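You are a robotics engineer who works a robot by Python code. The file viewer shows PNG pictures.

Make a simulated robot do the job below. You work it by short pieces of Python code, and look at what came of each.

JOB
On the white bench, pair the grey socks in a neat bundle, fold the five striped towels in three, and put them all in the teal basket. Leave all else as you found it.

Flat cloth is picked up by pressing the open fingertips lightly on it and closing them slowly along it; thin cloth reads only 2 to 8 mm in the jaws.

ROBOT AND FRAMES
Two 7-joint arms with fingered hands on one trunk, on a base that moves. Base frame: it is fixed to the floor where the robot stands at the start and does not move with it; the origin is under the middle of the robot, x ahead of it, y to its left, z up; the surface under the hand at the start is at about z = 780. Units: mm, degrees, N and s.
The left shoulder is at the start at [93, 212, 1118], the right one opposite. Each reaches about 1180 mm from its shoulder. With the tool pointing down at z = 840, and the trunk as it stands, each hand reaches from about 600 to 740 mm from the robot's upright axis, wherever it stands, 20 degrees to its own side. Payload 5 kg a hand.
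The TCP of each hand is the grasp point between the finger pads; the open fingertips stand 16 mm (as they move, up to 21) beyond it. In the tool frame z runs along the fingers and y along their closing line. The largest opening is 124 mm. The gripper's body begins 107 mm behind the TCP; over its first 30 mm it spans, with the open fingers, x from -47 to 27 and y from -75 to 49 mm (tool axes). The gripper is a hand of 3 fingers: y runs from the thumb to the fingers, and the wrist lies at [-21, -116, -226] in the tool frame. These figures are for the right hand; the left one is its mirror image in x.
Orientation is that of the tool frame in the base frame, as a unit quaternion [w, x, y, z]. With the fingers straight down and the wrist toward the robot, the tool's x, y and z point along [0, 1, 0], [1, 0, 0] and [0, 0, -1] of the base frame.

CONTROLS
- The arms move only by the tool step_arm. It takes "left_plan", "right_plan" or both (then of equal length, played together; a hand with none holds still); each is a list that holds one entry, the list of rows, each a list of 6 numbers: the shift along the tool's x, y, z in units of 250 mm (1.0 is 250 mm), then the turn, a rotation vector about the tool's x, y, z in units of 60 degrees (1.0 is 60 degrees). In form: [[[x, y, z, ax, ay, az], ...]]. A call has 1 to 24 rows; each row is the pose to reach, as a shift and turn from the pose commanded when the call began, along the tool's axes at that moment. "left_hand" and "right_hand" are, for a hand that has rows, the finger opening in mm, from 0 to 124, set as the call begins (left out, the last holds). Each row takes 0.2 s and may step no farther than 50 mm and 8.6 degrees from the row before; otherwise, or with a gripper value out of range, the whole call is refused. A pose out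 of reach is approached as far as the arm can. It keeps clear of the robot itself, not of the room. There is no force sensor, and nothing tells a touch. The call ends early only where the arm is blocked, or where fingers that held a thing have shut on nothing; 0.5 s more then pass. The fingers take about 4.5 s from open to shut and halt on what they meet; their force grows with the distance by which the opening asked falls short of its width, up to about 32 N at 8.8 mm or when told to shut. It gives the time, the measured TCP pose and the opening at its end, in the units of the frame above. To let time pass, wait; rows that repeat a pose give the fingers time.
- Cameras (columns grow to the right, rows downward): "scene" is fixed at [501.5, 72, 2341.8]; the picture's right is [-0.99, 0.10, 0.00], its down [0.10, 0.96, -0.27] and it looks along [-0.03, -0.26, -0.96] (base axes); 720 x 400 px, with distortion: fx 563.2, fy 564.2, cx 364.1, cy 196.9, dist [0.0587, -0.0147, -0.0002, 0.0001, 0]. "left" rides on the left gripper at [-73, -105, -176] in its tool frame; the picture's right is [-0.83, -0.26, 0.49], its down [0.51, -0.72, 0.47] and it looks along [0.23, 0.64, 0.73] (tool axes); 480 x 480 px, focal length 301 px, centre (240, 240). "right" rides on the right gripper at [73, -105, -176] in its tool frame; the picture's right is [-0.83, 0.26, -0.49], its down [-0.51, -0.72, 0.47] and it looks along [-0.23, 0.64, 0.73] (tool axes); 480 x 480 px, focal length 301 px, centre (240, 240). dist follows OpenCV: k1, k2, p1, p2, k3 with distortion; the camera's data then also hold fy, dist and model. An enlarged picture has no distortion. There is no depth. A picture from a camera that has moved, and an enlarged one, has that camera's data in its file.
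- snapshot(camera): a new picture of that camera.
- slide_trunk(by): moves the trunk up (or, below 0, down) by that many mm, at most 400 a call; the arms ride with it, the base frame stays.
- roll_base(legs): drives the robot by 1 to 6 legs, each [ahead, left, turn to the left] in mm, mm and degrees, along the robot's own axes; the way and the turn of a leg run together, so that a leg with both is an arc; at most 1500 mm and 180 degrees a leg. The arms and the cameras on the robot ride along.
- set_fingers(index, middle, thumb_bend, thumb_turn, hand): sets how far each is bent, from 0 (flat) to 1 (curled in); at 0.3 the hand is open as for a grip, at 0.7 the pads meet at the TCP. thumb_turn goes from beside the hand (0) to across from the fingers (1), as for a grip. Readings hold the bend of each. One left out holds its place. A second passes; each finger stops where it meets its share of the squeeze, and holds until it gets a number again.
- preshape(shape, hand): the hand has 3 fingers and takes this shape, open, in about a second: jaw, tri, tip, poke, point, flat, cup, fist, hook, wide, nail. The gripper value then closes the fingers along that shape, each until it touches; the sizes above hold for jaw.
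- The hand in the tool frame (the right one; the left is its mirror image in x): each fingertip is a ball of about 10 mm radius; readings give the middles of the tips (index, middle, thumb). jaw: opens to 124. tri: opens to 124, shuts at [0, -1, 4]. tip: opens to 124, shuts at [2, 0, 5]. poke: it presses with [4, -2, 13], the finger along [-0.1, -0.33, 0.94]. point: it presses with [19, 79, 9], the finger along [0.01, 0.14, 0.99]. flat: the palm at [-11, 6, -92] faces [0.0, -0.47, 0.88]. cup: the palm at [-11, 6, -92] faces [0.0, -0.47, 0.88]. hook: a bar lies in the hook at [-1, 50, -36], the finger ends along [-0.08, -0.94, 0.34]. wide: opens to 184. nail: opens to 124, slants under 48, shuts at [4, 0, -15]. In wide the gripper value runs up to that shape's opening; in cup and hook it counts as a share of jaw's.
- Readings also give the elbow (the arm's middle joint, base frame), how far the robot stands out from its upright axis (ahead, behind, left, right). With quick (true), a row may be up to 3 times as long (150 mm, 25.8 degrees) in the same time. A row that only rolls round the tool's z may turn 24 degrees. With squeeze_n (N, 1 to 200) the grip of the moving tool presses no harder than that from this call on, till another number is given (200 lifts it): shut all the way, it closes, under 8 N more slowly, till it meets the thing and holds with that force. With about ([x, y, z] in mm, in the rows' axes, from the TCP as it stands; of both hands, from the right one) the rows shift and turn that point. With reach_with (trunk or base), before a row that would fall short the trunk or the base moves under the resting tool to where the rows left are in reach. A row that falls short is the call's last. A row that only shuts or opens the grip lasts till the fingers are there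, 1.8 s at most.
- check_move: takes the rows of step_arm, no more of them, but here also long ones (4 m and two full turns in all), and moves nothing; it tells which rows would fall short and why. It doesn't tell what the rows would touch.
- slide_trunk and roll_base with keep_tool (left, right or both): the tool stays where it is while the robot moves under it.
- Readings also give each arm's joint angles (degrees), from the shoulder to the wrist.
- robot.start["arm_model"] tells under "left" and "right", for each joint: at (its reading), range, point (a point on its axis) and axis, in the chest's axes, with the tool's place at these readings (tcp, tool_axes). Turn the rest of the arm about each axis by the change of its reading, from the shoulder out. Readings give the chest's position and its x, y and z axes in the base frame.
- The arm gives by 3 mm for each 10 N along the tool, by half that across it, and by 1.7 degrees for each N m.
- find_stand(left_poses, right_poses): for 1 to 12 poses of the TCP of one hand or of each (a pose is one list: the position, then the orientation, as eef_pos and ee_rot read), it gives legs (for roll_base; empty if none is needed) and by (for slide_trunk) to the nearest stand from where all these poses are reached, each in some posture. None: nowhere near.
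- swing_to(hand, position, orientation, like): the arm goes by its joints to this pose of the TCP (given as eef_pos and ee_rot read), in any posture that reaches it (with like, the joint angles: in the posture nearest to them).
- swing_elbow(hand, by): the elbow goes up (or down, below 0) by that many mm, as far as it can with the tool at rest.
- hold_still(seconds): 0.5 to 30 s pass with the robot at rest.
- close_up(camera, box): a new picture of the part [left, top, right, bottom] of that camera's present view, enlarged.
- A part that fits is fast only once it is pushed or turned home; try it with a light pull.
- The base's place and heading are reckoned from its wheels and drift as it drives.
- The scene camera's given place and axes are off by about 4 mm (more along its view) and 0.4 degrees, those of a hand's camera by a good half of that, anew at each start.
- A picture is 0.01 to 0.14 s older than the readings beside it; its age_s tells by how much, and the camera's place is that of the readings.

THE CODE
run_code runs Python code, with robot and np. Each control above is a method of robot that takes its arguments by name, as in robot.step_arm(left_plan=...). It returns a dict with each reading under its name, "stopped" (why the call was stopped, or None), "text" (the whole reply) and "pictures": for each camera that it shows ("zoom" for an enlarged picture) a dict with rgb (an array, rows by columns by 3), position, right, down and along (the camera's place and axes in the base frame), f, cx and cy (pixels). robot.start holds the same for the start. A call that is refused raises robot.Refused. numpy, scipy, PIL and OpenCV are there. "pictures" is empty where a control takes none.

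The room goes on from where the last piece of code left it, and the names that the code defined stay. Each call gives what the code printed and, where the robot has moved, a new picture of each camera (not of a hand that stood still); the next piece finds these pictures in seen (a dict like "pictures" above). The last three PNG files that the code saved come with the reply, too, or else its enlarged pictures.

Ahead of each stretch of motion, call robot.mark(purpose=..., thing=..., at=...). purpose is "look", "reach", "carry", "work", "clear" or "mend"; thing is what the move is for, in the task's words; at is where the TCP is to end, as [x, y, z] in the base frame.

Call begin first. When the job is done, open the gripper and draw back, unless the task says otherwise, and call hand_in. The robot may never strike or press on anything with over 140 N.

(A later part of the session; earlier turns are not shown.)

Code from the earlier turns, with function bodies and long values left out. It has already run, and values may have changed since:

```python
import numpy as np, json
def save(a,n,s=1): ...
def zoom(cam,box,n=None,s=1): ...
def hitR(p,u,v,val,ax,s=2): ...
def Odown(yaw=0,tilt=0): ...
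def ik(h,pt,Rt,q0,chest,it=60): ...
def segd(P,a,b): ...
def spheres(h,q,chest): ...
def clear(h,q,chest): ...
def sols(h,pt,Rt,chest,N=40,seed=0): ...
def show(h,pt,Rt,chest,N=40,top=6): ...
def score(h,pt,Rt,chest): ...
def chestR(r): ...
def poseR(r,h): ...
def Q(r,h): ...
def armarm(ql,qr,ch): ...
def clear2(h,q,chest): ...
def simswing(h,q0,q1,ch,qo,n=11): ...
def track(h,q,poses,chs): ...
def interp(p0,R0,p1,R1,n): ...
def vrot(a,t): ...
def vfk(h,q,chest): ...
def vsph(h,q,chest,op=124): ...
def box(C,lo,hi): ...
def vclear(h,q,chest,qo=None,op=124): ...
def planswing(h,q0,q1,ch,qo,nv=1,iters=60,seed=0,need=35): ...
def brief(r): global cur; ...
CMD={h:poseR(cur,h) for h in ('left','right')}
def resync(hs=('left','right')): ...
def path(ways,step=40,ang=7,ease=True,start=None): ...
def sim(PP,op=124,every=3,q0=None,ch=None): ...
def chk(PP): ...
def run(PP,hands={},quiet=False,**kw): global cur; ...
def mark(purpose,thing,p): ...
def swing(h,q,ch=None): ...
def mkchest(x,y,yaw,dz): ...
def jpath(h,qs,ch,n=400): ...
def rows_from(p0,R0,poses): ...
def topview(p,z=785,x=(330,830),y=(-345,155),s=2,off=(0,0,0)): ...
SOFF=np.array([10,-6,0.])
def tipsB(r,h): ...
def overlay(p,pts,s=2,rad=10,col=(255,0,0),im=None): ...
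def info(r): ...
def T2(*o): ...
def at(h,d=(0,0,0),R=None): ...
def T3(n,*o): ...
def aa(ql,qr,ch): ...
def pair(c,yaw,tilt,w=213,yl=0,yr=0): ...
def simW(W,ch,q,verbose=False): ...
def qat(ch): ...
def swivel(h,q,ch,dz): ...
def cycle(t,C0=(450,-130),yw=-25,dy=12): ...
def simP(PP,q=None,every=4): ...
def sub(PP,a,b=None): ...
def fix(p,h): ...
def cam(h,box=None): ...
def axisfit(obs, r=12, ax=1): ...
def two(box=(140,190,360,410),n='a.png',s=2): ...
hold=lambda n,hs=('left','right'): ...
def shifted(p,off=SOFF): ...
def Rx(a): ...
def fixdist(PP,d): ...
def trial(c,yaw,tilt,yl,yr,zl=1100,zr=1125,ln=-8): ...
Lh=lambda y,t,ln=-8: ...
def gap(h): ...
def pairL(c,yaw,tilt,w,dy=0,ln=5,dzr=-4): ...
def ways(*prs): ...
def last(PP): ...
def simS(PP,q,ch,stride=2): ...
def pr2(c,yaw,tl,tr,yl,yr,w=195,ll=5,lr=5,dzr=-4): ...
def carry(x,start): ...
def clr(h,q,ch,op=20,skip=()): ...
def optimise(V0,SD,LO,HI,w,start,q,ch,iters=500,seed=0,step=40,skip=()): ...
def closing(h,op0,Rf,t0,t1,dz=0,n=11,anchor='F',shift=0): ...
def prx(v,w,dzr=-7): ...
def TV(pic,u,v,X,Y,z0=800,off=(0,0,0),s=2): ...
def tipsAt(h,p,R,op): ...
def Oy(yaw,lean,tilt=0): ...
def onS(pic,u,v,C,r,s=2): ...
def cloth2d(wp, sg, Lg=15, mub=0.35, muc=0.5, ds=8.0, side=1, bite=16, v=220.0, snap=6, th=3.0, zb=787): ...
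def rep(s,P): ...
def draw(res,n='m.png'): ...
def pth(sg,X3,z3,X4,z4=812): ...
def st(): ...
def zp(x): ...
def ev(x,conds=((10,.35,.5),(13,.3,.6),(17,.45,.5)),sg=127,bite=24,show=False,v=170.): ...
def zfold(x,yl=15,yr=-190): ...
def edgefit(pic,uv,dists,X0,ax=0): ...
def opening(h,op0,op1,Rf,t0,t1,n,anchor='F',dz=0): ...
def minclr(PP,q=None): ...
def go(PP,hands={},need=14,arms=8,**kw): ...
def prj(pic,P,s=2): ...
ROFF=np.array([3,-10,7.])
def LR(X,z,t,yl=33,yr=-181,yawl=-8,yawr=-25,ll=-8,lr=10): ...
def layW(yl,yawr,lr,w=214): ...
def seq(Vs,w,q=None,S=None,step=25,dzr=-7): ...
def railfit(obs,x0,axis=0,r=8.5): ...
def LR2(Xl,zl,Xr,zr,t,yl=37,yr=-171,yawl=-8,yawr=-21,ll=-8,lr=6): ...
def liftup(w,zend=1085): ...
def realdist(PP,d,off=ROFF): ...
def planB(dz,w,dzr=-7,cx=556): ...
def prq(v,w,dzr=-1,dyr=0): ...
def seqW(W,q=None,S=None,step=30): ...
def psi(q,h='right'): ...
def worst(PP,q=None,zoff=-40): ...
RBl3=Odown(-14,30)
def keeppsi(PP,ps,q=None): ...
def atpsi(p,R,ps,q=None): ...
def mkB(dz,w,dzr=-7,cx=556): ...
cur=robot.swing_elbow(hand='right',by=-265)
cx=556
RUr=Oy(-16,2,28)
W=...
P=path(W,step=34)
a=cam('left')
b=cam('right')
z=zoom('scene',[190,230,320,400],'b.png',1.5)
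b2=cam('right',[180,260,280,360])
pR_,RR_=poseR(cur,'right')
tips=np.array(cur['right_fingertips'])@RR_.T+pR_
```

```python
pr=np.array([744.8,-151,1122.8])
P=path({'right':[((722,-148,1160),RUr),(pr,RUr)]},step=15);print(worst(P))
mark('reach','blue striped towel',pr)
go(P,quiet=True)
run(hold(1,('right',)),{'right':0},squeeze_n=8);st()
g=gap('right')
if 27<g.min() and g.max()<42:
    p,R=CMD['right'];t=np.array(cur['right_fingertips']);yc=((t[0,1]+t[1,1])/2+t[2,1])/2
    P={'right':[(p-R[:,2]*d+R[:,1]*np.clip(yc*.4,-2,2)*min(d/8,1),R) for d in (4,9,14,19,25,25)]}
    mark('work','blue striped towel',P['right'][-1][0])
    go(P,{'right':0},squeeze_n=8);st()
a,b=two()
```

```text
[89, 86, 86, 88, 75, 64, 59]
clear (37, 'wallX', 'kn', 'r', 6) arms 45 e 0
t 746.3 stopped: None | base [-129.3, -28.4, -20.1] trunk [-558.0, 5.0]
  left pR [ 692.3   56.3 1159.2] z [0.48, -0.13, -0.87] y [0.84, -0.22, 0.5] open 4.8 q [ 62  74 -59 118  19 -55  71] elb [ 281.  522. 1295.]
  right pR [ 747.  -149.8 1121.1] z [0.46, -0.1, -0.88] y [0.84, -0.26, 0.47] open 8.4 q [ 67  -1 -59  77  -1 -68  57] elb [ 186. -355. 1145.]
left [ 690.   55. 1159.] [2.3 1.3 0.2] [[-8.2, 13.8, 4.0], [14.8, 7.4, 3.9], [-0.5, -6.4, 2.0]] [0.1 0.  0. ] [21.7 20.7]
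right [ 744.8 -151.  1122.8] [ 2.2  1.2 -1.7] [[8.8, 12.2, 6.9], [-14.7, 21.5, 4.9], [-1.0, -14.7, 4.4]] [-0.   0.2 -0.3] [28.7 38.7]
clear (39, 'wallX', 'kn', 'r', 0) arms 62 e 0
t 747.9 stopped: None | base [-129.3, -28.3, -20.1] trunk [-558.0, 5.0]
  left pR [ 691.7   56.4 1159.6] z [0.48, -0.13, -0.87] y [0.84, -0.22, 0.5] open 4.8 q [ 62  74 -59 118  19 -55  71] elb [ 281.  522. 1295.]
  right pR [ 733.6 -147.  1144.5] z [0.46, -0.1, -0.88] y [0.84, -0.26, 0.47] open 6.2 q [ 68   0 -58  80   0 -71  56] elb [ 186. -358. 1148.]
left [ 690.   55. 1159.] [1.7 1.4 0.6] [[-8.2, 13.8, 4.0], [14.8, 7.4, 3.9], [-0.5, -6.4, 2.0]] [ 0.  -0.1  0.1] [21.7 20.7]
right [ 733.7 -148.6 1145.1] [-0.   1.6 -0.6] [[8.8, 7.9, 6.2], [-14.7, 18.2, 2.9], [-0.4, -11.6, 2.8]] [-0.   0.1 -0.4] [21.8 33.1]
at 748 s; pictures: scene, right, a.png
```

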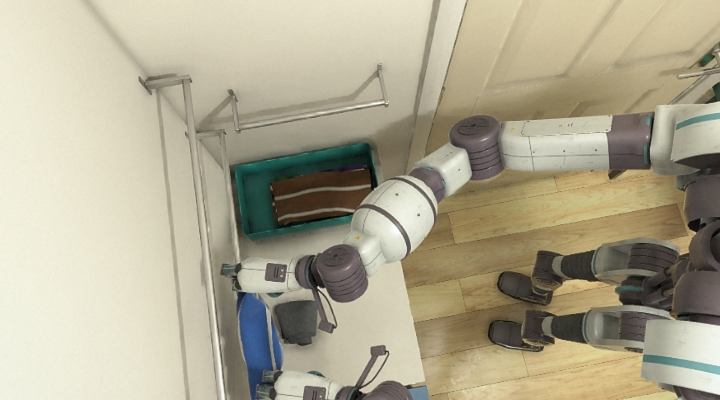

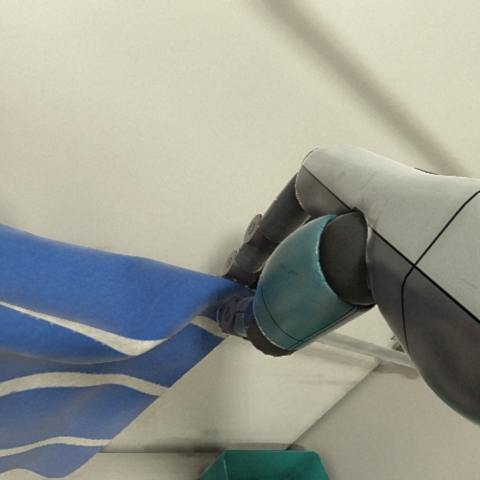

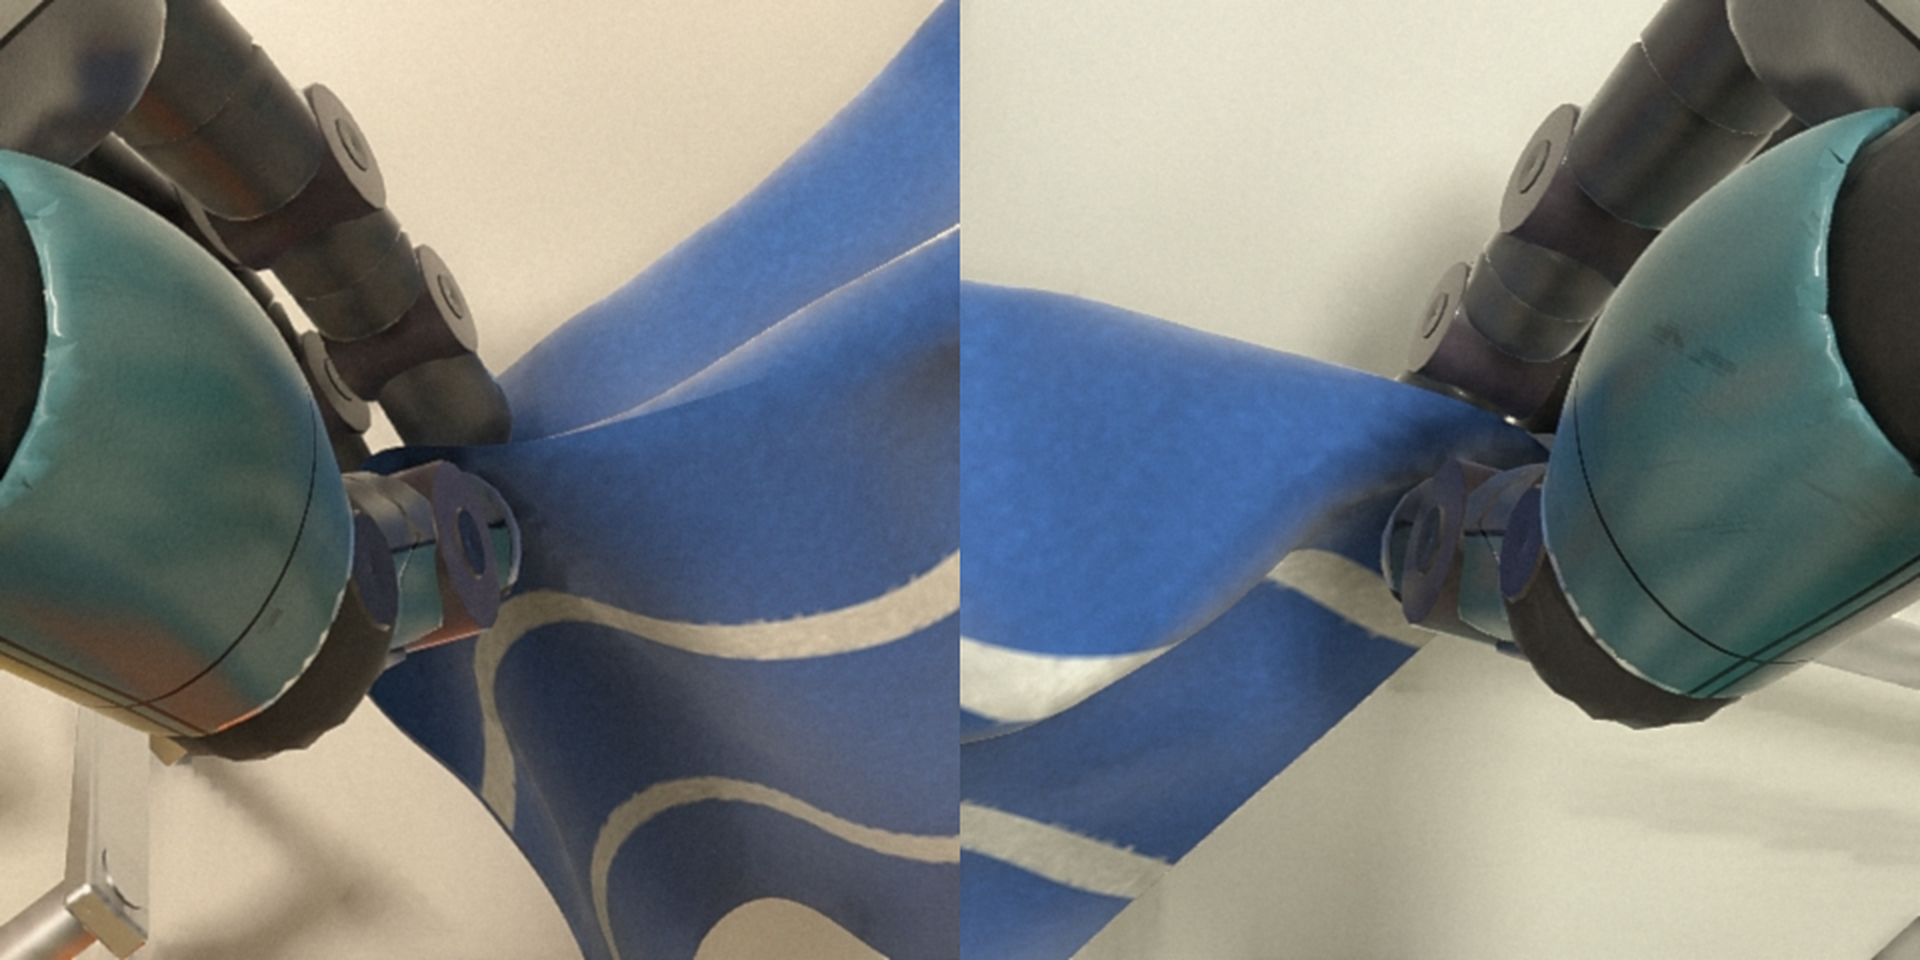

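```python
W={'left':[((686,47,1134),Odown(-15,42)),((704,30,1099),Odown(-14,58))],'right':[((737,-135,1193),RUr),((742,-121,1231),RUr)]}
P=path(W,step=13)
print([round(float(np.linalg.norm(l[0]-r[0]-ROFF))) for l,r in zip(P['left'],P['right'])],worst(P));simP(P)
assert min(worst(P))>20
mark('work','blue striped towel',P['right'][-1][0])
go(P)
st();print(np.round(Q(cur,'right')),psi(Q(cur,'right')))
a=cam('left');b=cam('right');save(np.hstack([a['rgb'],b['rgb']]),'a.png',2)
z=zoom('scene',[190,260,320,400],'b.png',1.5)
```

```text
[218, 216, 213, 211, 210, 210, 211, 213, 215, 217] [87, 82, 72, 62, 53, 43, 34, 26, 19, 16]
sim n 10 e 0 clear (16, 'railU', 'h3', 'r', 9) lim (19, 'r', 2, 7) arms (54, 'h3', 'cam', 2) |q6|min 53
    [ 45  67 -59 114 -38 -56 106] [ 74  -4 -56  79   3 -76  53] Relb [ 216. -339. 1196.]
Traceback (most recent call last):
  File "code340", line 4, in <module>
    assert min(worst(P))>20
           ^^^^^^^^^^^^^^^^
AssertionError
at 748 s; pictures: none, as the robot has not moved
```

```python
RUr2=Oy(-16,2,36)
W={'left':[((686,47,1134),Odown(-15,42)),((704,30,1099),Odown(-14,58))],'right':[((737,-135,1193),Oy(-16,2,32)),((741,-121,1231),RUr2)]}
P=path(W,step=13)
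print([round(float(np.linalg.norm(l[0]-r[0]-ROFF))) for l,r in zip(P['left'],P['right'])],worst(P));simP(P)
assert min(worst(P))>20
mark('work','blue striped towel',P['right'][-1][0])
go(P)
st();print(np.round(Q(cur,'right')),psi(Q(cur,'right')))
a=cam('left');b=cam('right');save(np.hstack([a['rgb'],b['rgb']]),'a.png',2)
z=zoom('scene',[190,260,320,400],'b.png',1.5)
```

```text
[218, 216, 213, 211, 210, 210, 211, 212, 215, 216] [87, 84, 75, 67, 59, 51, 44, 38, 34, 32]
sim n 10 e 0 clear (32, 'railU', 'h3', 'r', 9) lim (20, 'r', 2, 9) arms (53, 'h3', 'cam', 2) |q6|min 53
    [ 45  67 -59 114 -38 -56 106] [ 71  -3 -58  82  -5 -72  58] Relb [ 204. -348. 1176.]
clear (32, 'railU', 'h3', 'r', 9) arms 53 e 0
t 750.7 stopped: None | base [-129.4, -28.4, -20.1] trunk [-558.0, 5.0]
  left pR [ 705.7   31.4 1100. ] z [0.83, -0.21, -0.53] y [0.51, -0.13, 0.85] open 4.8 q [ 44  67 -58 113 -39 -55 106] elb [ 270.  501. 1210.]
  right pR [ 740.4 -119.4 1230.5] z [0.57, -0.14, -0.81] y [0.77, -0.24, 0.58] open 6.2 q [ 74  -1 -62  82  -3 -72  61] elb [ 207. -360. 1194.]
left [ 704.   30. 1099.] [1.7 1.4 1. ] [[-8.2, 13.8, 4.0], [14.8, 7.4, 3.9], [-0.5, -6.4, 2.0]] [-0.1 -0.3 -0.1] [21.7 20.7]
right [ 741. -121. 1231.] [-0.6  1.6 -0.5] [[8.8, 7.9, 6.2], [-14.7, 18.2, 2.9], [-0.1, -9.6, 3.2]] [-0.   0.2  0. ] [19.9 31.4]
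[ 74.  -1. -62.  82.  -3. -72.  61.] -52.96846187810895
at 751 s; pictures: scene, right, left, a.png, b.png
```

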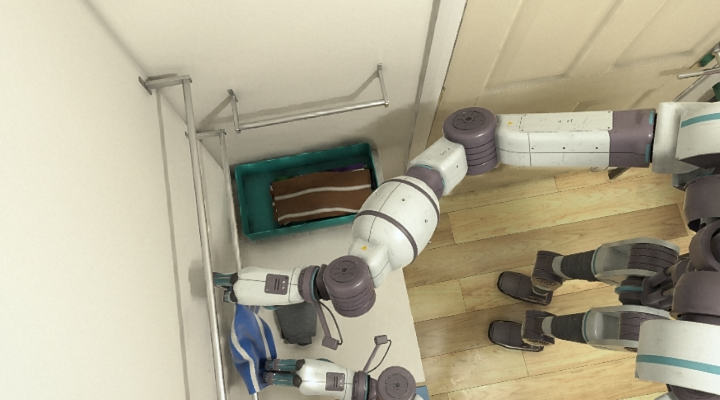

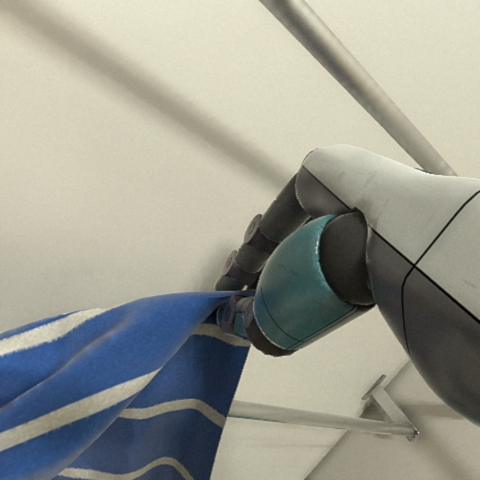

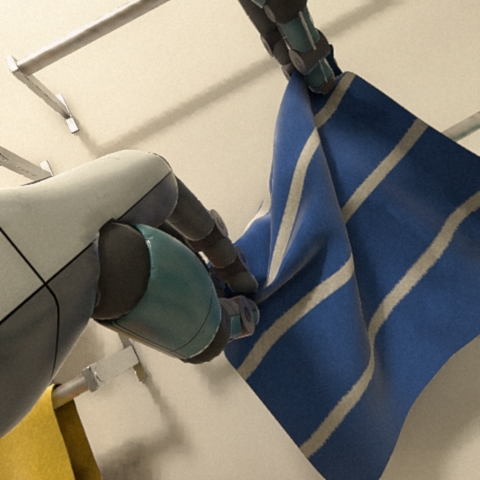

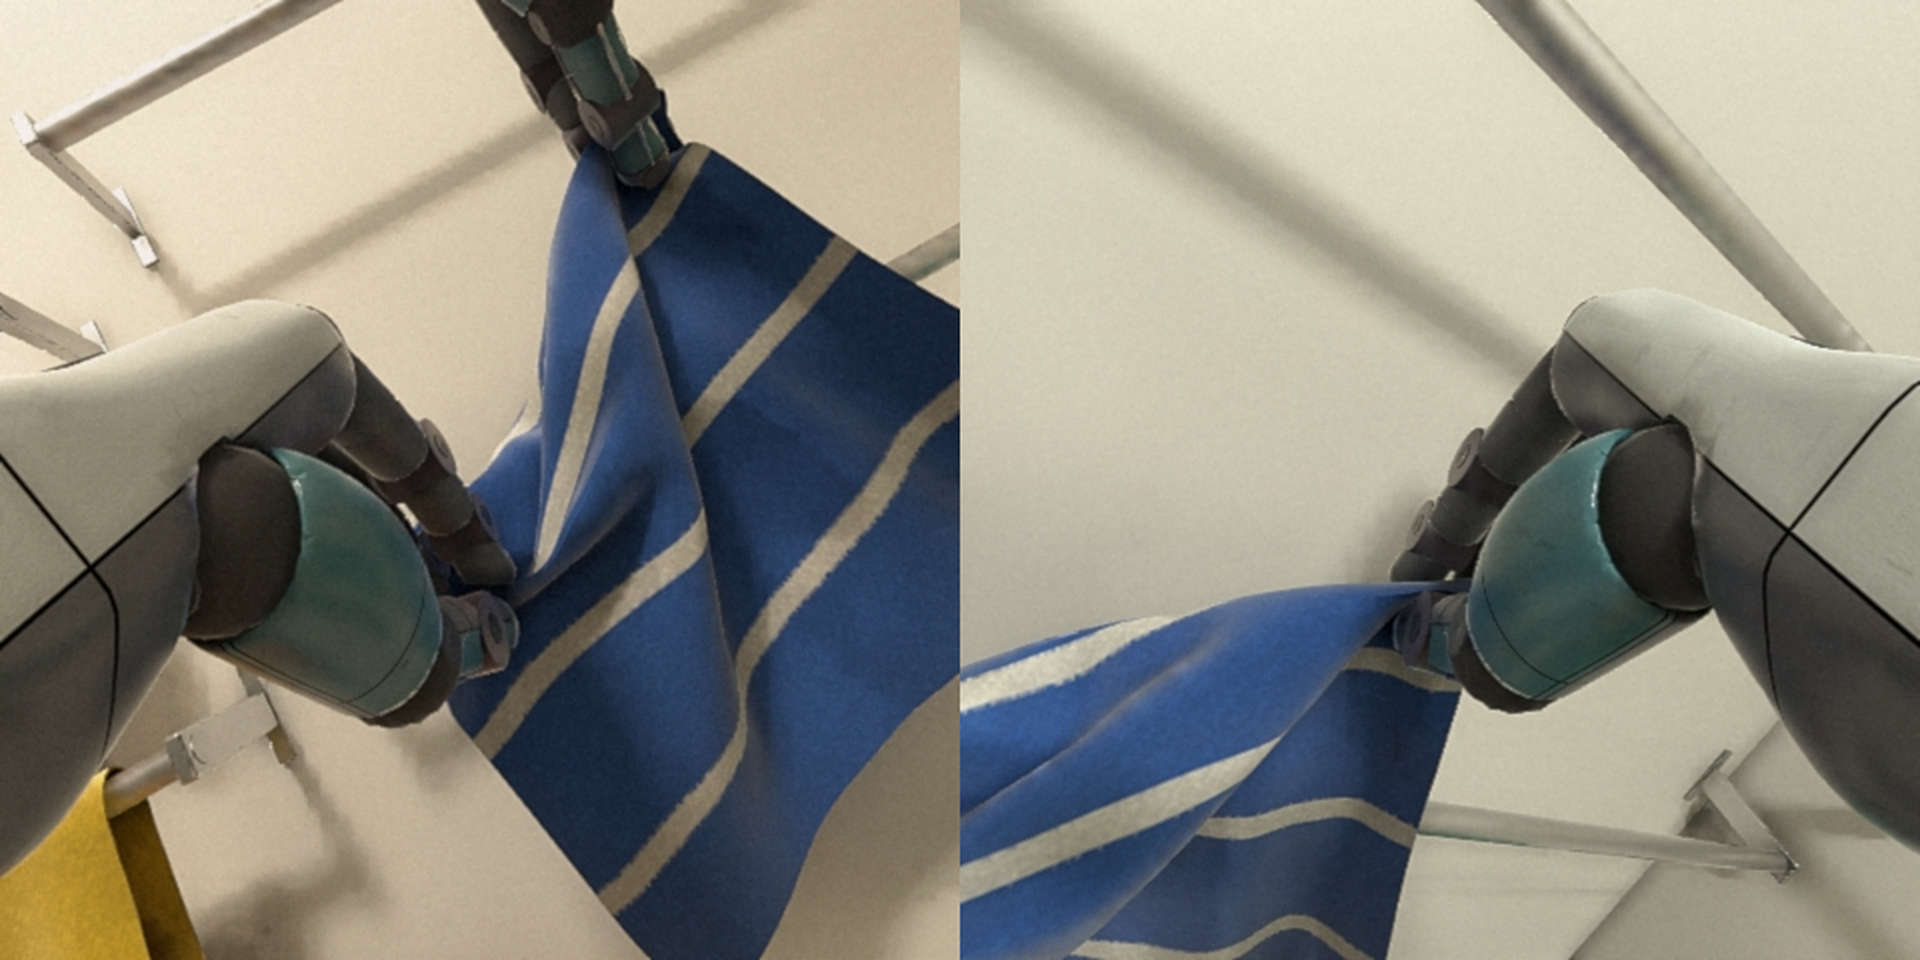

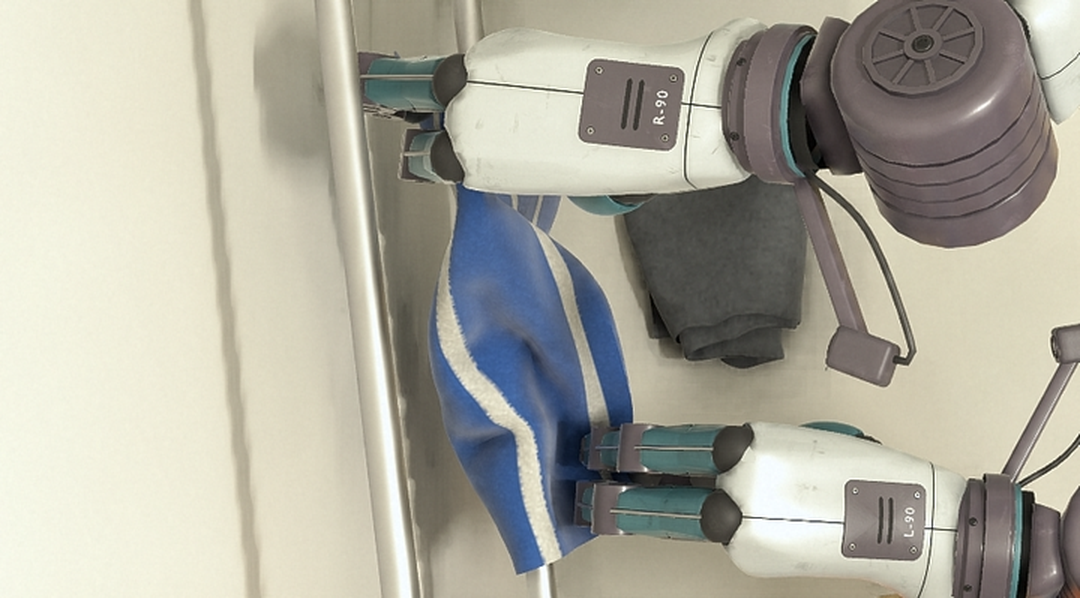

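```python
print('edge',np.round(hitR(z,540,566,1143,2,1.5)+SOFF))
p0,R0=CMD['left']
W={'left':[((696,33,1106),Odown(-14,57)),((690,39,1137),Odown(-14,48)),((702,44,1168),Odown(-14,37)),((723,44,1173),RBl3)]}
P=path(W,step=22);P={'left':[(p0,R0),(p0,R0)]+P['left']}
mark('reach','blue striped towel',(744,34,1137.5))
go(P,{'left':48})
st()
a=cam('left');b=cam('right');save(np.hstack([a['rgb'],b['rgb']]),'a.png',2)
z=zoom('scene',[190,260,320,400],'b.png',1.5)
```

```text
edge [ 744.   63. 1143.]
clear (58, 'wallX', 'kn', 'l', 8) arms 21 e 0
t 754.6 stopped: None | base [-129.4, -28.3, -20.1] trunk [-558.0, 5.0]
  left pR [ 724.7   44.7 1173.6] z [0.49, -0.12, -0.86] y [0.84, -0.21, 0.5] open 47.7 q [ 64  70 -58 114  21 -56  67] elb [ 301.  499. 1283.]
  right pR [ 741.  -119.8 1230.6] z [0.57, -0.14, -0.81] y [0.77, -0.24, 0.58] open 6.2 q [ 74  -1 -62  82  -3 -72  61] elb [ 208. -360. 1194.]
left [ 723.   44. 1173.] [1.7 0.7 0.6] [[-8.3, 33.9, 5.1], [14.9, 34.8, 6.0], [0.5, -34.6, 4.0]] [ 0.2 -0.2  0.1] [69.1 70.9]
right [ 741. -121. 1231.] [-0.   1.2 -0.4] [[8.8, 7.9, 6.2], [-14.7, 18.2, 2.9], [-0.1, -9.6, 3.2]] [-0.   0.2  0. ] [19.9 31.4]
at 755 s; pictures: scene, left, a.png, b.png
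```

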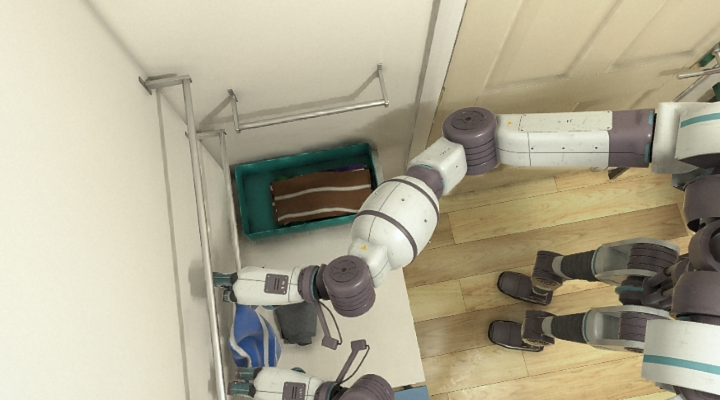

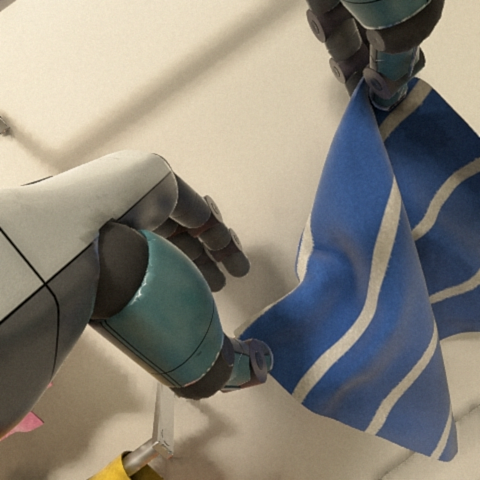

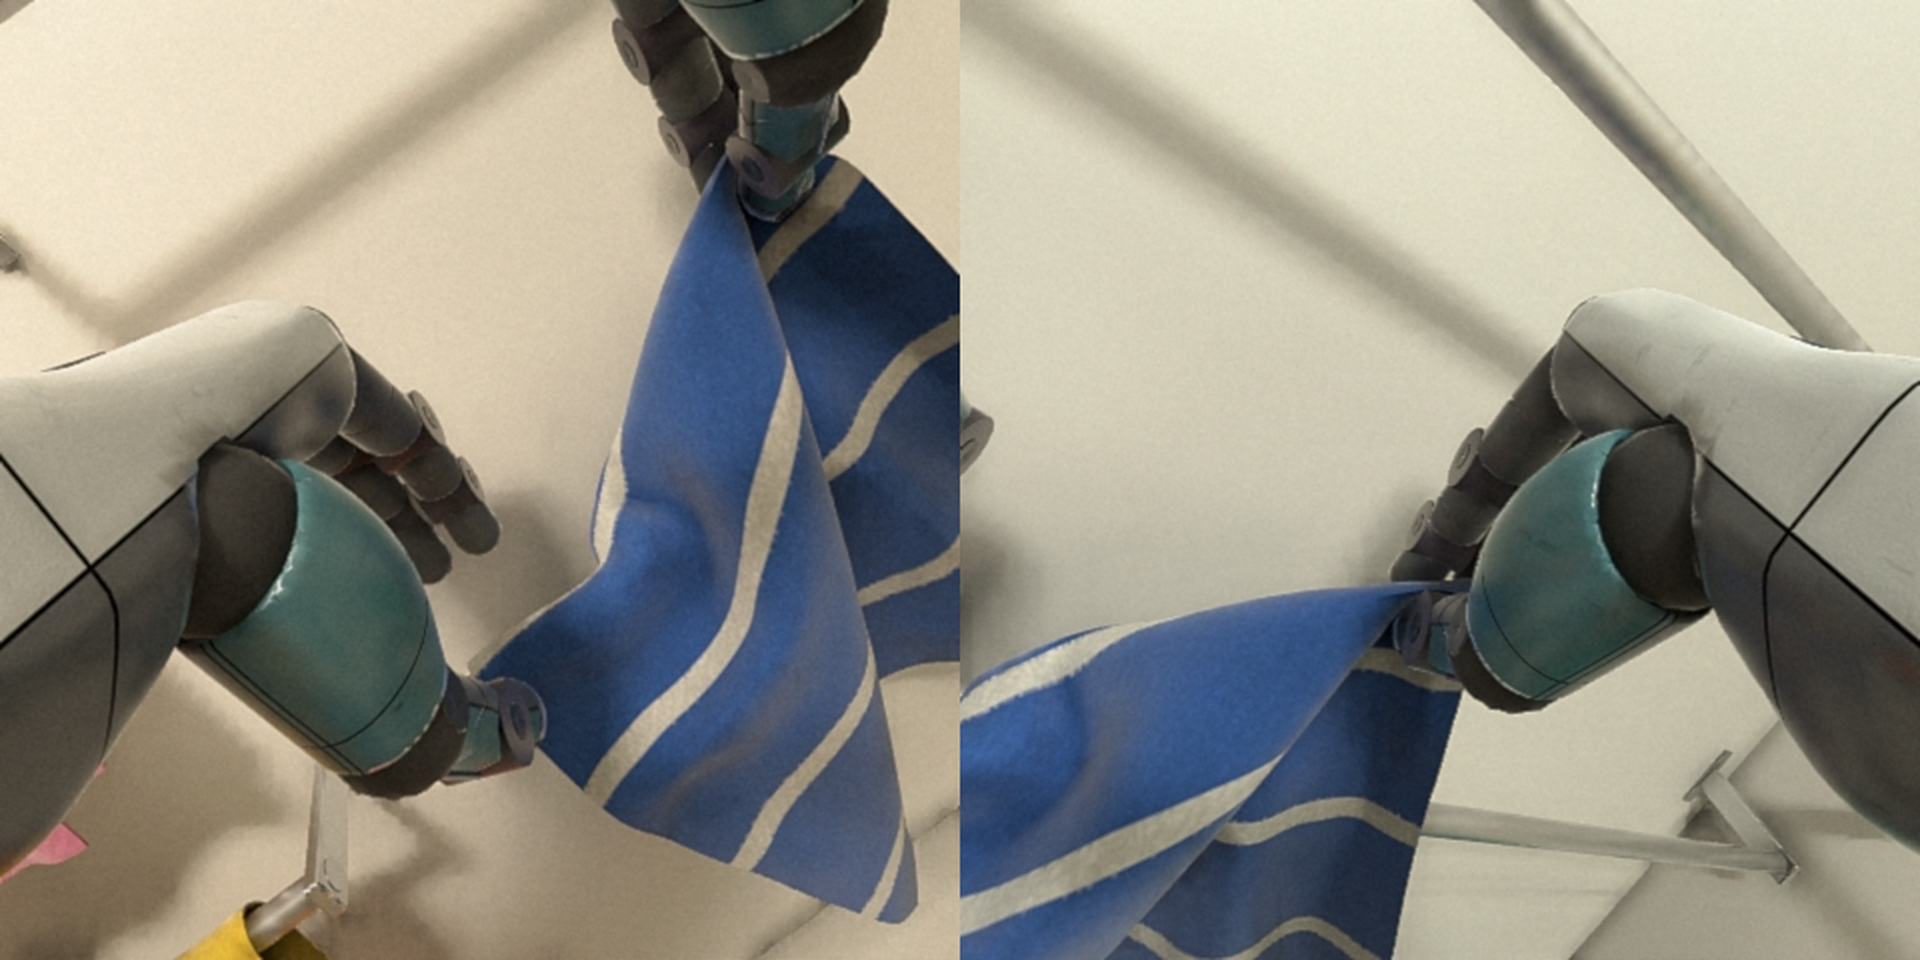

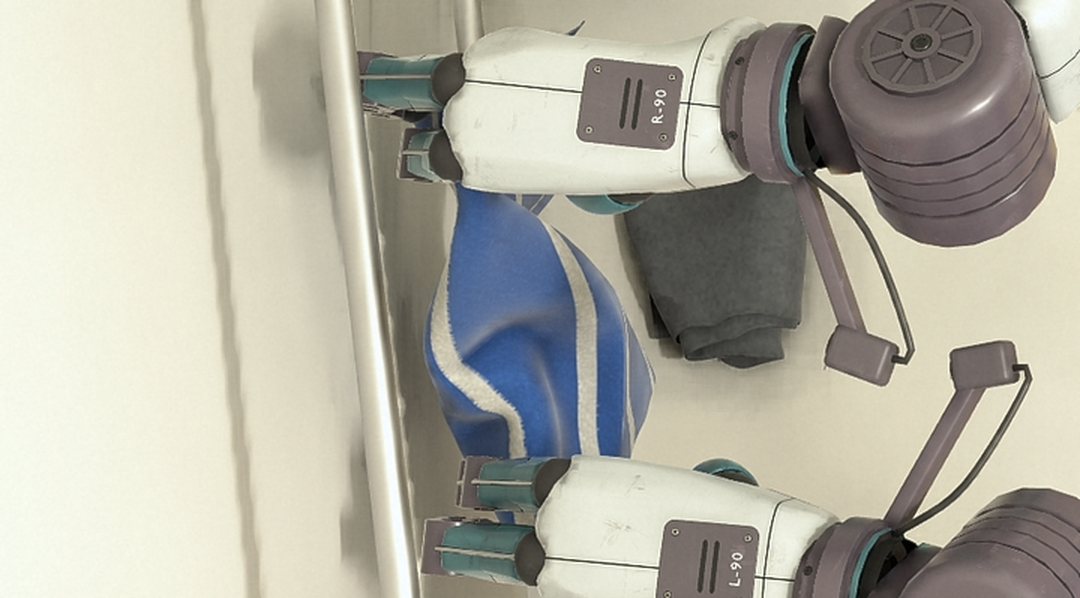

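```python
e=hitR(a,472,665,745,0);print(np.round(e,1),np.round(hitR(a,560,600,745,0),1))
assert 50<e[1]<75 and 1140<e[2]<1152
pl=np.array([743.5,e[1]-29,1137.3])
P=path({'left':[(pl,RBl3)]},step=14)
mark('reach','blue striped towel',pl)
go(P,quiet=True)
run(hold(1,('left',)),{'left':0},squeeze_n=8);st()
g=gap('left')
if 27<g.min() and g.max()<42:
    p,R=CMD['left'];t=np.array(cur['left_fingertips']);yc=((t[0,1]+t[1,1])/2+t[2,1])/2
    P={'left':[(p-R[:,2]*d+R[:,1]*np.clip(yc*.4,-2,2)*min(d/8,1),R) for d in (4,9,14,19,25,25)]}
    mark('work','blue striped towel',P['left'][-1][0])
    go(P,{'left':0},squeeze_n=8);st()
a,b=two()
```

```text
[ 745.    63.7 1143.4] [ 745.    19.9 1143.8]
clear (38, 'wallX', 'kn', 'l', 5) arms 22 e 0
t 758.8 stopped: None | base [-129.4, -28.4, -20.1] trunk [-558.0, 5.0]
  left pR [ 745.6   36.3 1139.4] z [0.49, -0.12, -0.86] y [0.84, -0.21, 0.5] open 6.2 q [ 63  68 -60 110  18 -54  69] elb [ 311.  484. 1268.]
  right pR [ 741.  -119.9 1230.2] z [0.57, -0.14, -0.81] y [0.77, -0.24, 0.58] open 6.2 q [ 74  -1 -62  82  -2 -72  61] elb [ 207. -360. 1194.]
left [ 743.5   34.7 1137.3] [2.1 1.6 2.1] [[-7.3, 17.7, 6.1], [16.4, 10.9, 5.4], [-1.5, -18.9, 4.1]] [ 0.2 -0.4  0.2] [37.1 34.8]
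right [ 741. -121. 1231.] [-0.   1.1 -0.8] [[8.8, 7.9, 6.2], [-14.7, 18.2, 2.9], [-0.1, -9.6, 3.2]] [-0.   0.2  0. ] [19.9 31.4]
clear (40, 'wallX', 'kn', 'l', 0) arms 26 e 0
t 761.2 stopped: None | base [-129.4, -28.4, -20.1] trunk [-558.0, 5.0]
  left pR [ 731.7   39.7 1159.9] z [0.49, -0.12, -0.86] y [0.84, -0.21, 0.5] open 0.4 q [ 64  69 -59 112  20 -56  68] elb [ 306.  493. 1277.]
  right pR [ 741.1 -119.9 1230.6] z [0.57, -0.14, -0.81] y [0.77, -0.24, 0.58] open 6.2 q [ 74  -1 -62  82  -2 -72  61] elb [ 208. -360. 1194.]
left [ 730.6   37.9 1158.5] [1.1 1.8 1.4] [[-9.2, 7.7, 4.5], [15.1, 4.8, 4.0], [-0.7, -10.9, 3.2]] [ 0.2 -0.2  0.1] [20.5 22.3]
right [ 741. -121. 1231.] [ 0.1  1.1 -0.4] [[8.8, 7.9, 6.2], [-14.7, 18.2, 2.9], [-1.0, -10.1, 2.8]] [-0.   0.2  0. ] [20.8 31.4]
at 761 s; pictures: scene, left, a.png
```

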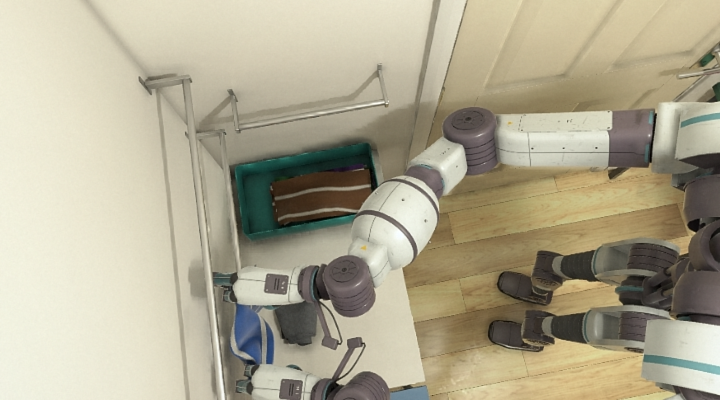

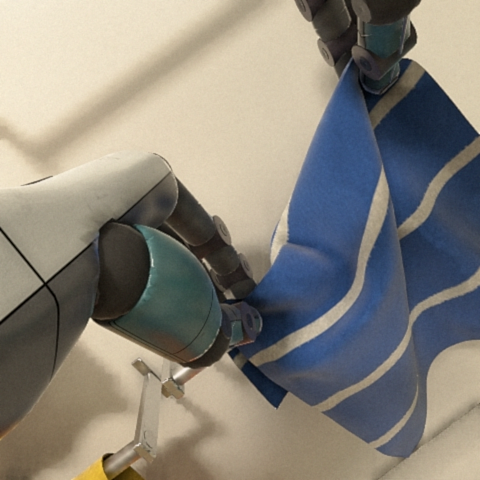

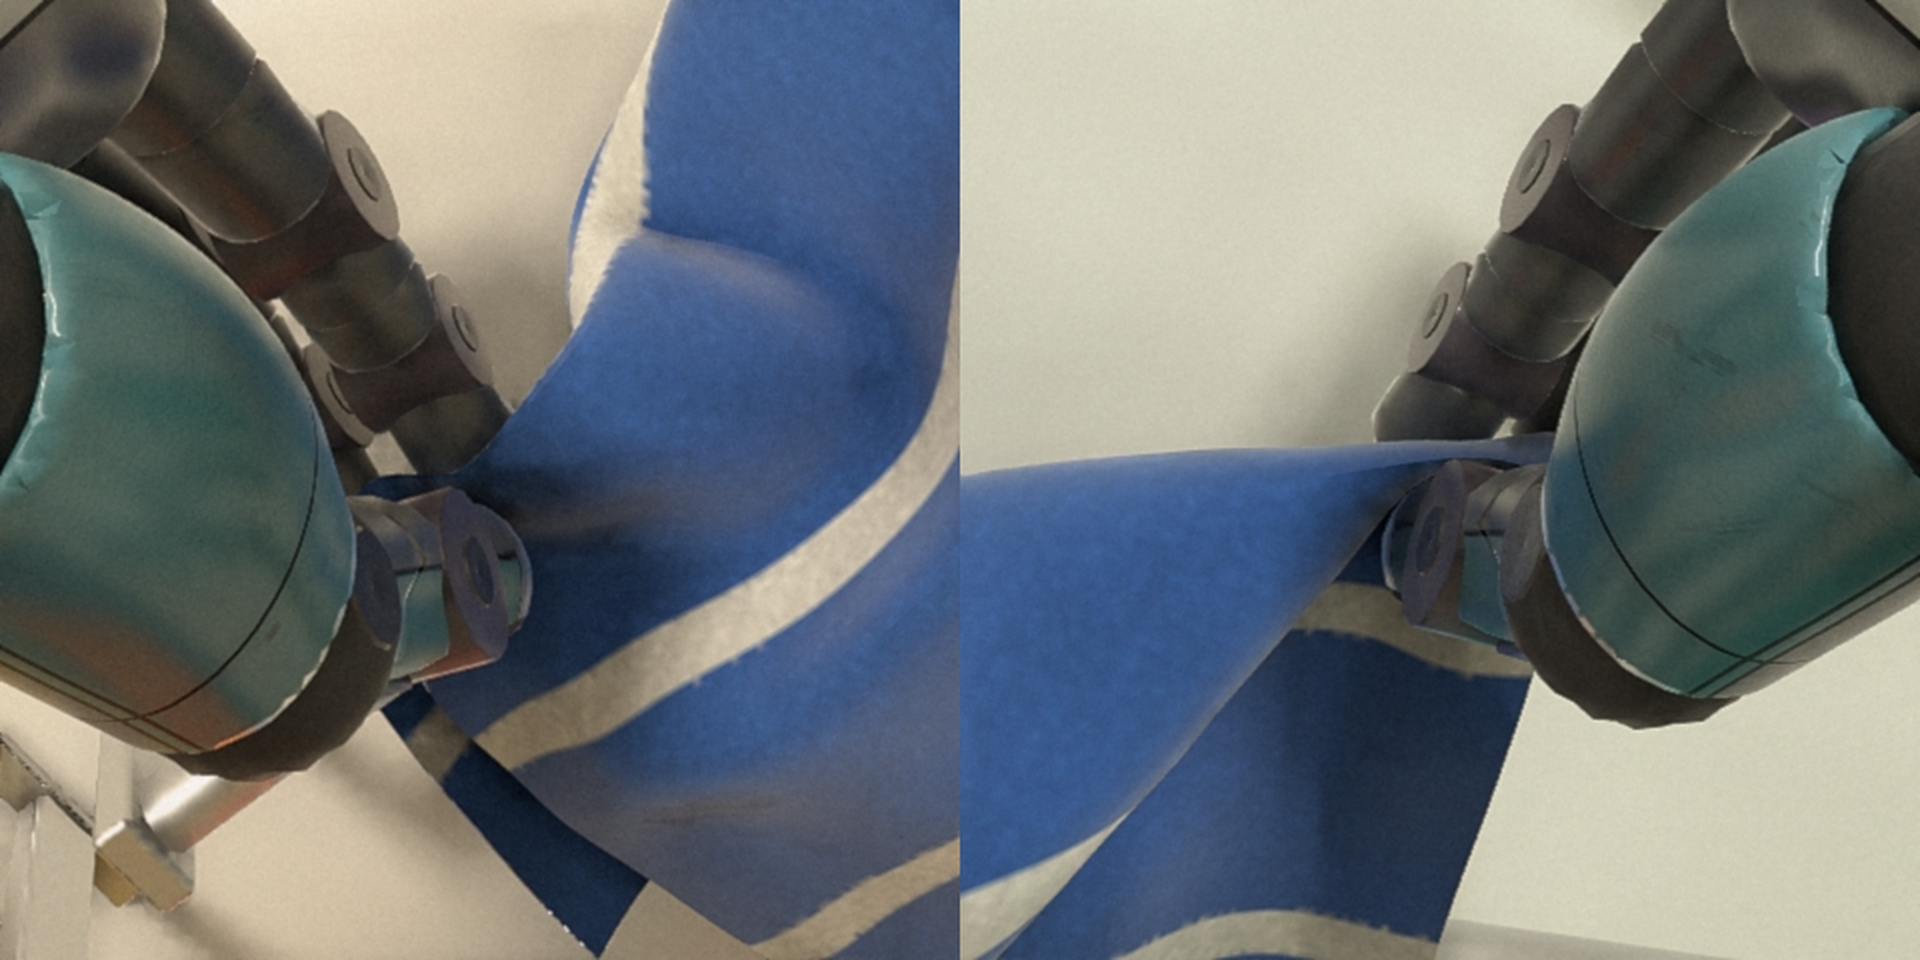

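```python
W={'left':[((704,68,1205),Odown(-16,30)),((655,86,1203),Odown(-19,27)),((614,92,1178),Lh(-21,22,-4))],
   'right':[((708,-124,1212),Oy(-18,2,33)),((645,-106,1197),Oy(-23,4,27)),((582,-99,1171),Oy(-27,9,22))]}
P=path(W,step=24)
d=[float(np.linalg.norm(l[0]-r[0]-ROFF)) for l,r in zip(P['left'],P['right'])];print(np.round(d))
P=realdist(P,np.minimum(d,202))
q=simP(P);wv=worst(P);print(wv);kp=keeppsi(P,-60);print(kp)
assert min(wv)>25 and min(k[0] for k in kp)>20
mark('carry','blue striped towel',P['left'][-1][0])
go(P,{'left':0,'right':0},squeeze_n=12)
st();print(round(psi(Q(cur,'right'))))
a=cam('left');b=cam('right');save(np.hstack([a['rgb'],b['rgb']]),'a.png',2)
```

```text
[188. 191. 197. 204. 206. 204. 202. 202. 202. 203. 203.]
sim n 11 e 0 clear (35, 'railU', 'h3', 'r', 0) lim (17, 'r', 6, 10) arms (13, 'cam', 'cam', 1) |q6|min 48
    [ 63  86 -59 126  35 -48  67] [ 63   2 -60 104  -2 -98  68] Relb [ 163. -367. 1116.]
[35, 42, 54, 66, 81, 93, 87, 86, 78, 77, 76]
[(35, -60), (42, -59), (54, -59), (66, -59), (65, -60), (66, -59), (66, -59), (58, -60), (50, -60), (48, -60), (47, -59)]
clear (35, 'railU', 'h3', 'r', 0) arms 13 e 0
t 764.2 stopped: None | base [-129.4, -28.3, -20.1] trunk [-558.0, 5.0]
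  left pR [ 614.9   93.3 1179.7] z [0.35, -0.2, -0.92] y [0.86, -0.31, 0.39] open 0.9 q [ 62  86 -57 126  36 -48  66] elb [ 220.  576. 1352.]
  right pR [ 582.5  -97.1 1170.4] z [0.4, -0.04, -0.92] y [0.8, -0.48, 0.37] open 0.0 q [ 63   1 -60 104  -2 -98  68] elb [ 163. -364. 1116.]
left [ 613.9   91.5 1178. ] [1.  1.9 1.7] [[-8.3, 8.4, 3.8], [15.6, 3.6, 4.0], [-0.7, -10.9, 3.2]] [ 0.2  0.1 -0.3] [20.8 21.8]
right [ 582.1  -98.5 1171. ] [ 0.4  1.4 -0.6] [[9.0, 6.3, 6.6], [-15.5, 13.3, 3.3], [-0.9, -10.6, 3.2]] [ 0.1  0.1 -0.2] [19.9 28. ]
-46
at 764 s; pictures: scene, right, left, a.png
```

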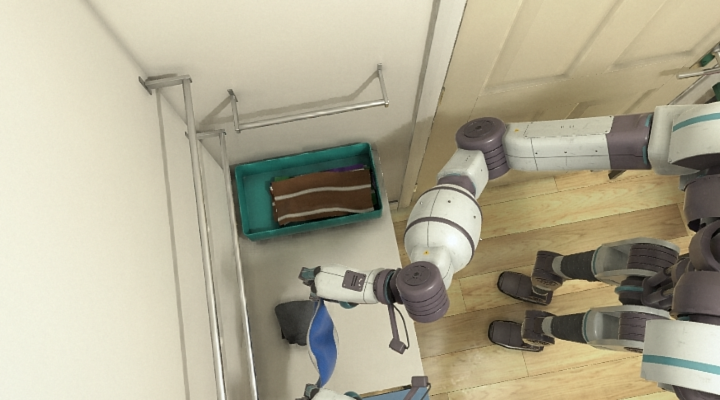

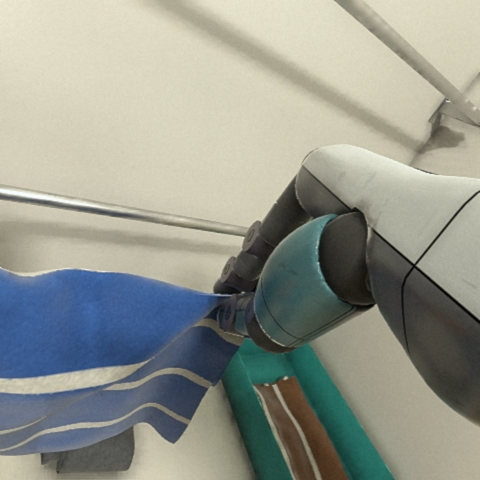

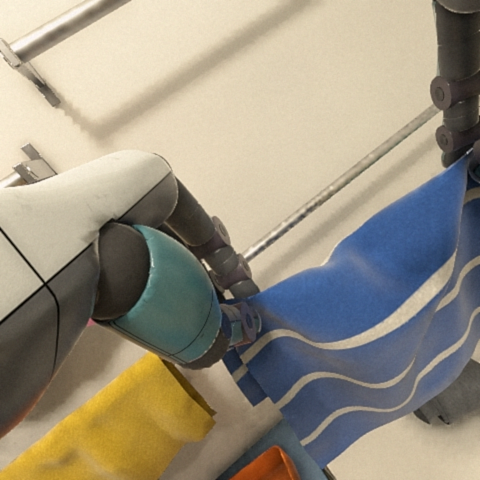

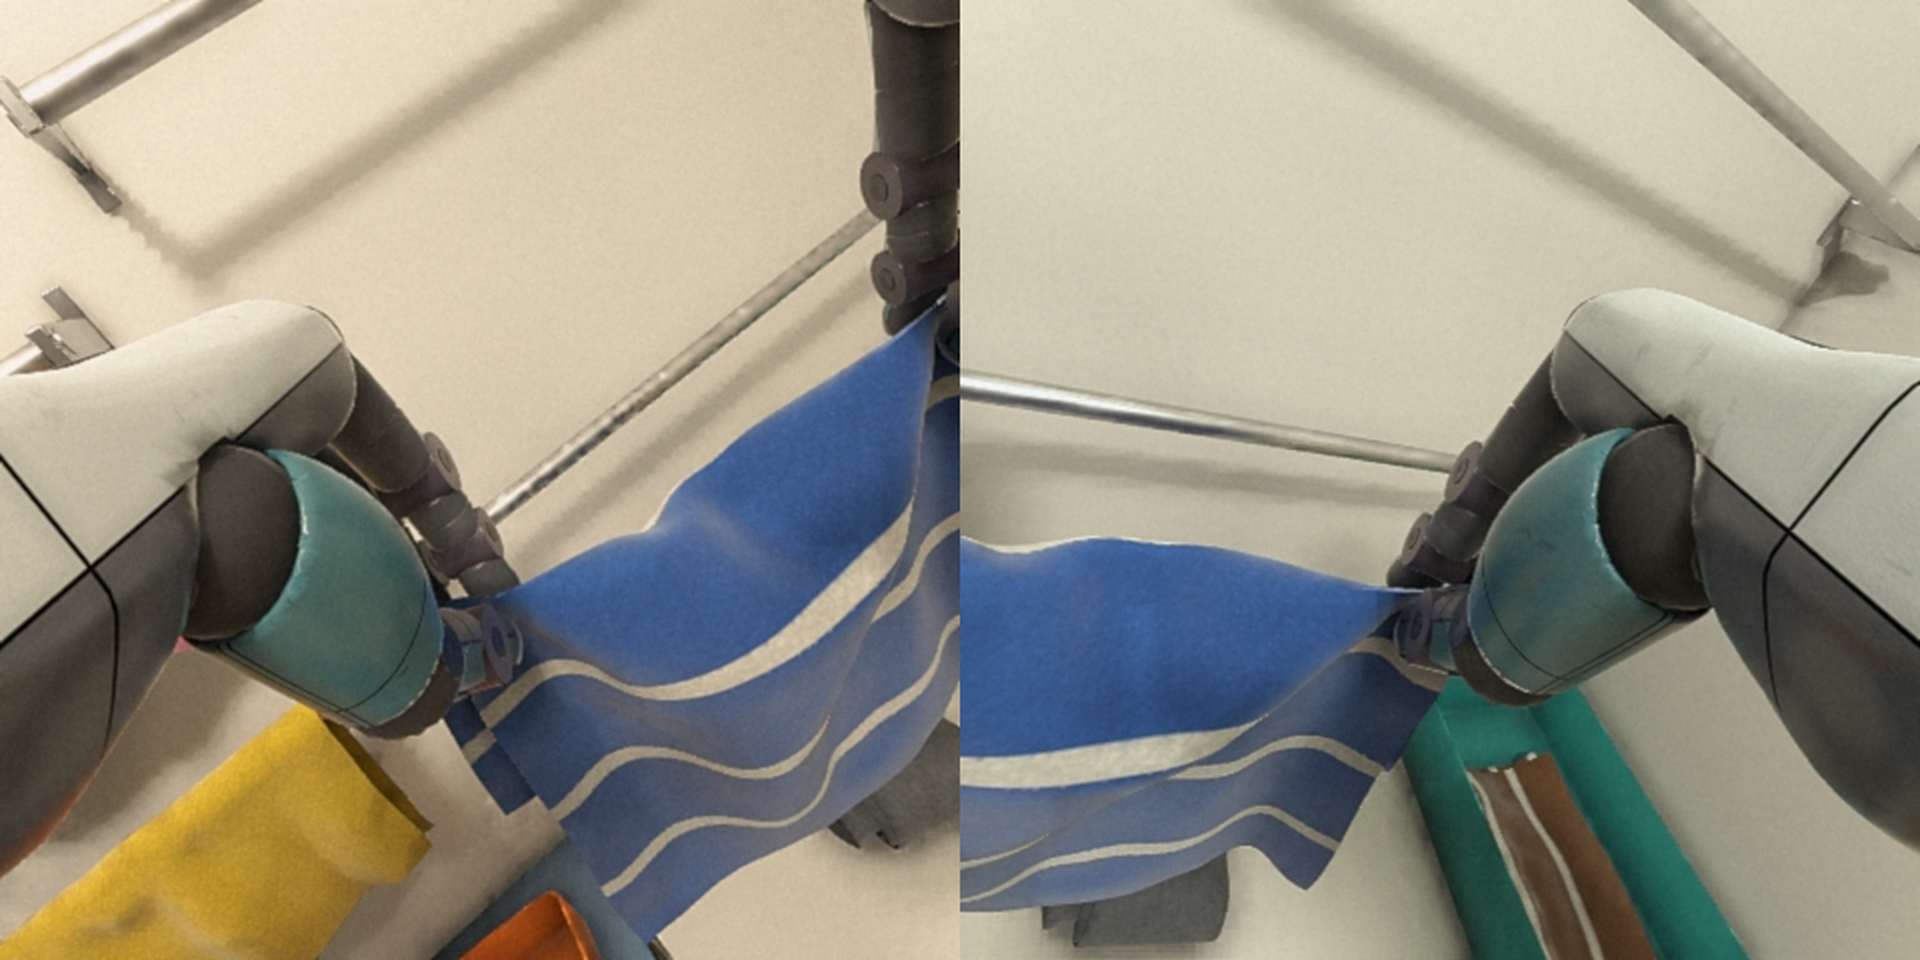

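```python
mark('carry','blue striped towel',(661,-345,1140))
cur=robot.swing_elbow(hand='right',by=-78);print(round(psi(Q(cur,'right'))))
V=[([578,-195,1165,-43,20,37,5,6,8,21],0),([cx,-325,1165,-83,22,28,11,22,-3,24],0),([cx,-345,1140,-90,26,32,14,24,0,22],4)]
P=realdist(path(ways(*[prq(v,210,-7,dy) for v,dy in V]),step=32),205);n=len(P['left']);print(n)
for i0,i1 in [(0,6),(6,11),(11,n)]:
    go({h:P[h][i0:i1] for h in P},need=20,quiet=True)
    print(round(psi(Q(cur,'right'))),np.round(Q(cur,'right')),gap('left'),gap('right'))
    assert gap('right')[0]>18.3 and gap('left')[0]>18.3
st()
a=cam('left');b=cam('right');save(np.hstack([a['rgb'],b['rgb']]),'a.png',2)
z=zoom('scene',[230,120,410,260],'b.png',1.5)
```

```text
-21
17
clear (110, 'railU', 'h3', 'l', 5) arms 28 e 0
-32 [ 45.   9. -48. 117. -23. -90.  66.] [20.8 21.8] [19.6 28. ]
clear (73, 'wallY', 'elbow', 'r', 2) arms 72 e 0
-32 [ 40.  13. -46. 122. -34. -94.  72.] [20.8 21.8] [19.6 28. ]
clear (72, 'railU', 'fore0', 'l', 3) arms 95 e 0
-31 [  39.   10.  -49.  117.  -51. -105.   76.] [20.8 21.8] [20.4 27.8]
left [ 660. -345. 1140.] [ 1.2  1.2 -0.2] [[-8.3, 8.4, 3.8], [15.6, 3.6, 4.0], [-0.7, -10.9, 3.2]] [ 0.  -0.2 -0. ] [20.8 21.8]
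right [ 452. -341. 1133.] [-0.5  2.4 -0.2] [[9.8, 5.6, 5.5], [-15.5, 13.3, 3.3], [-1.9, -11.0, 3.6]] [ 0.  -0.1  0.1] [20.4 27.8]
at 774 s; pictures: scene, right, left, a.png, b.png
```

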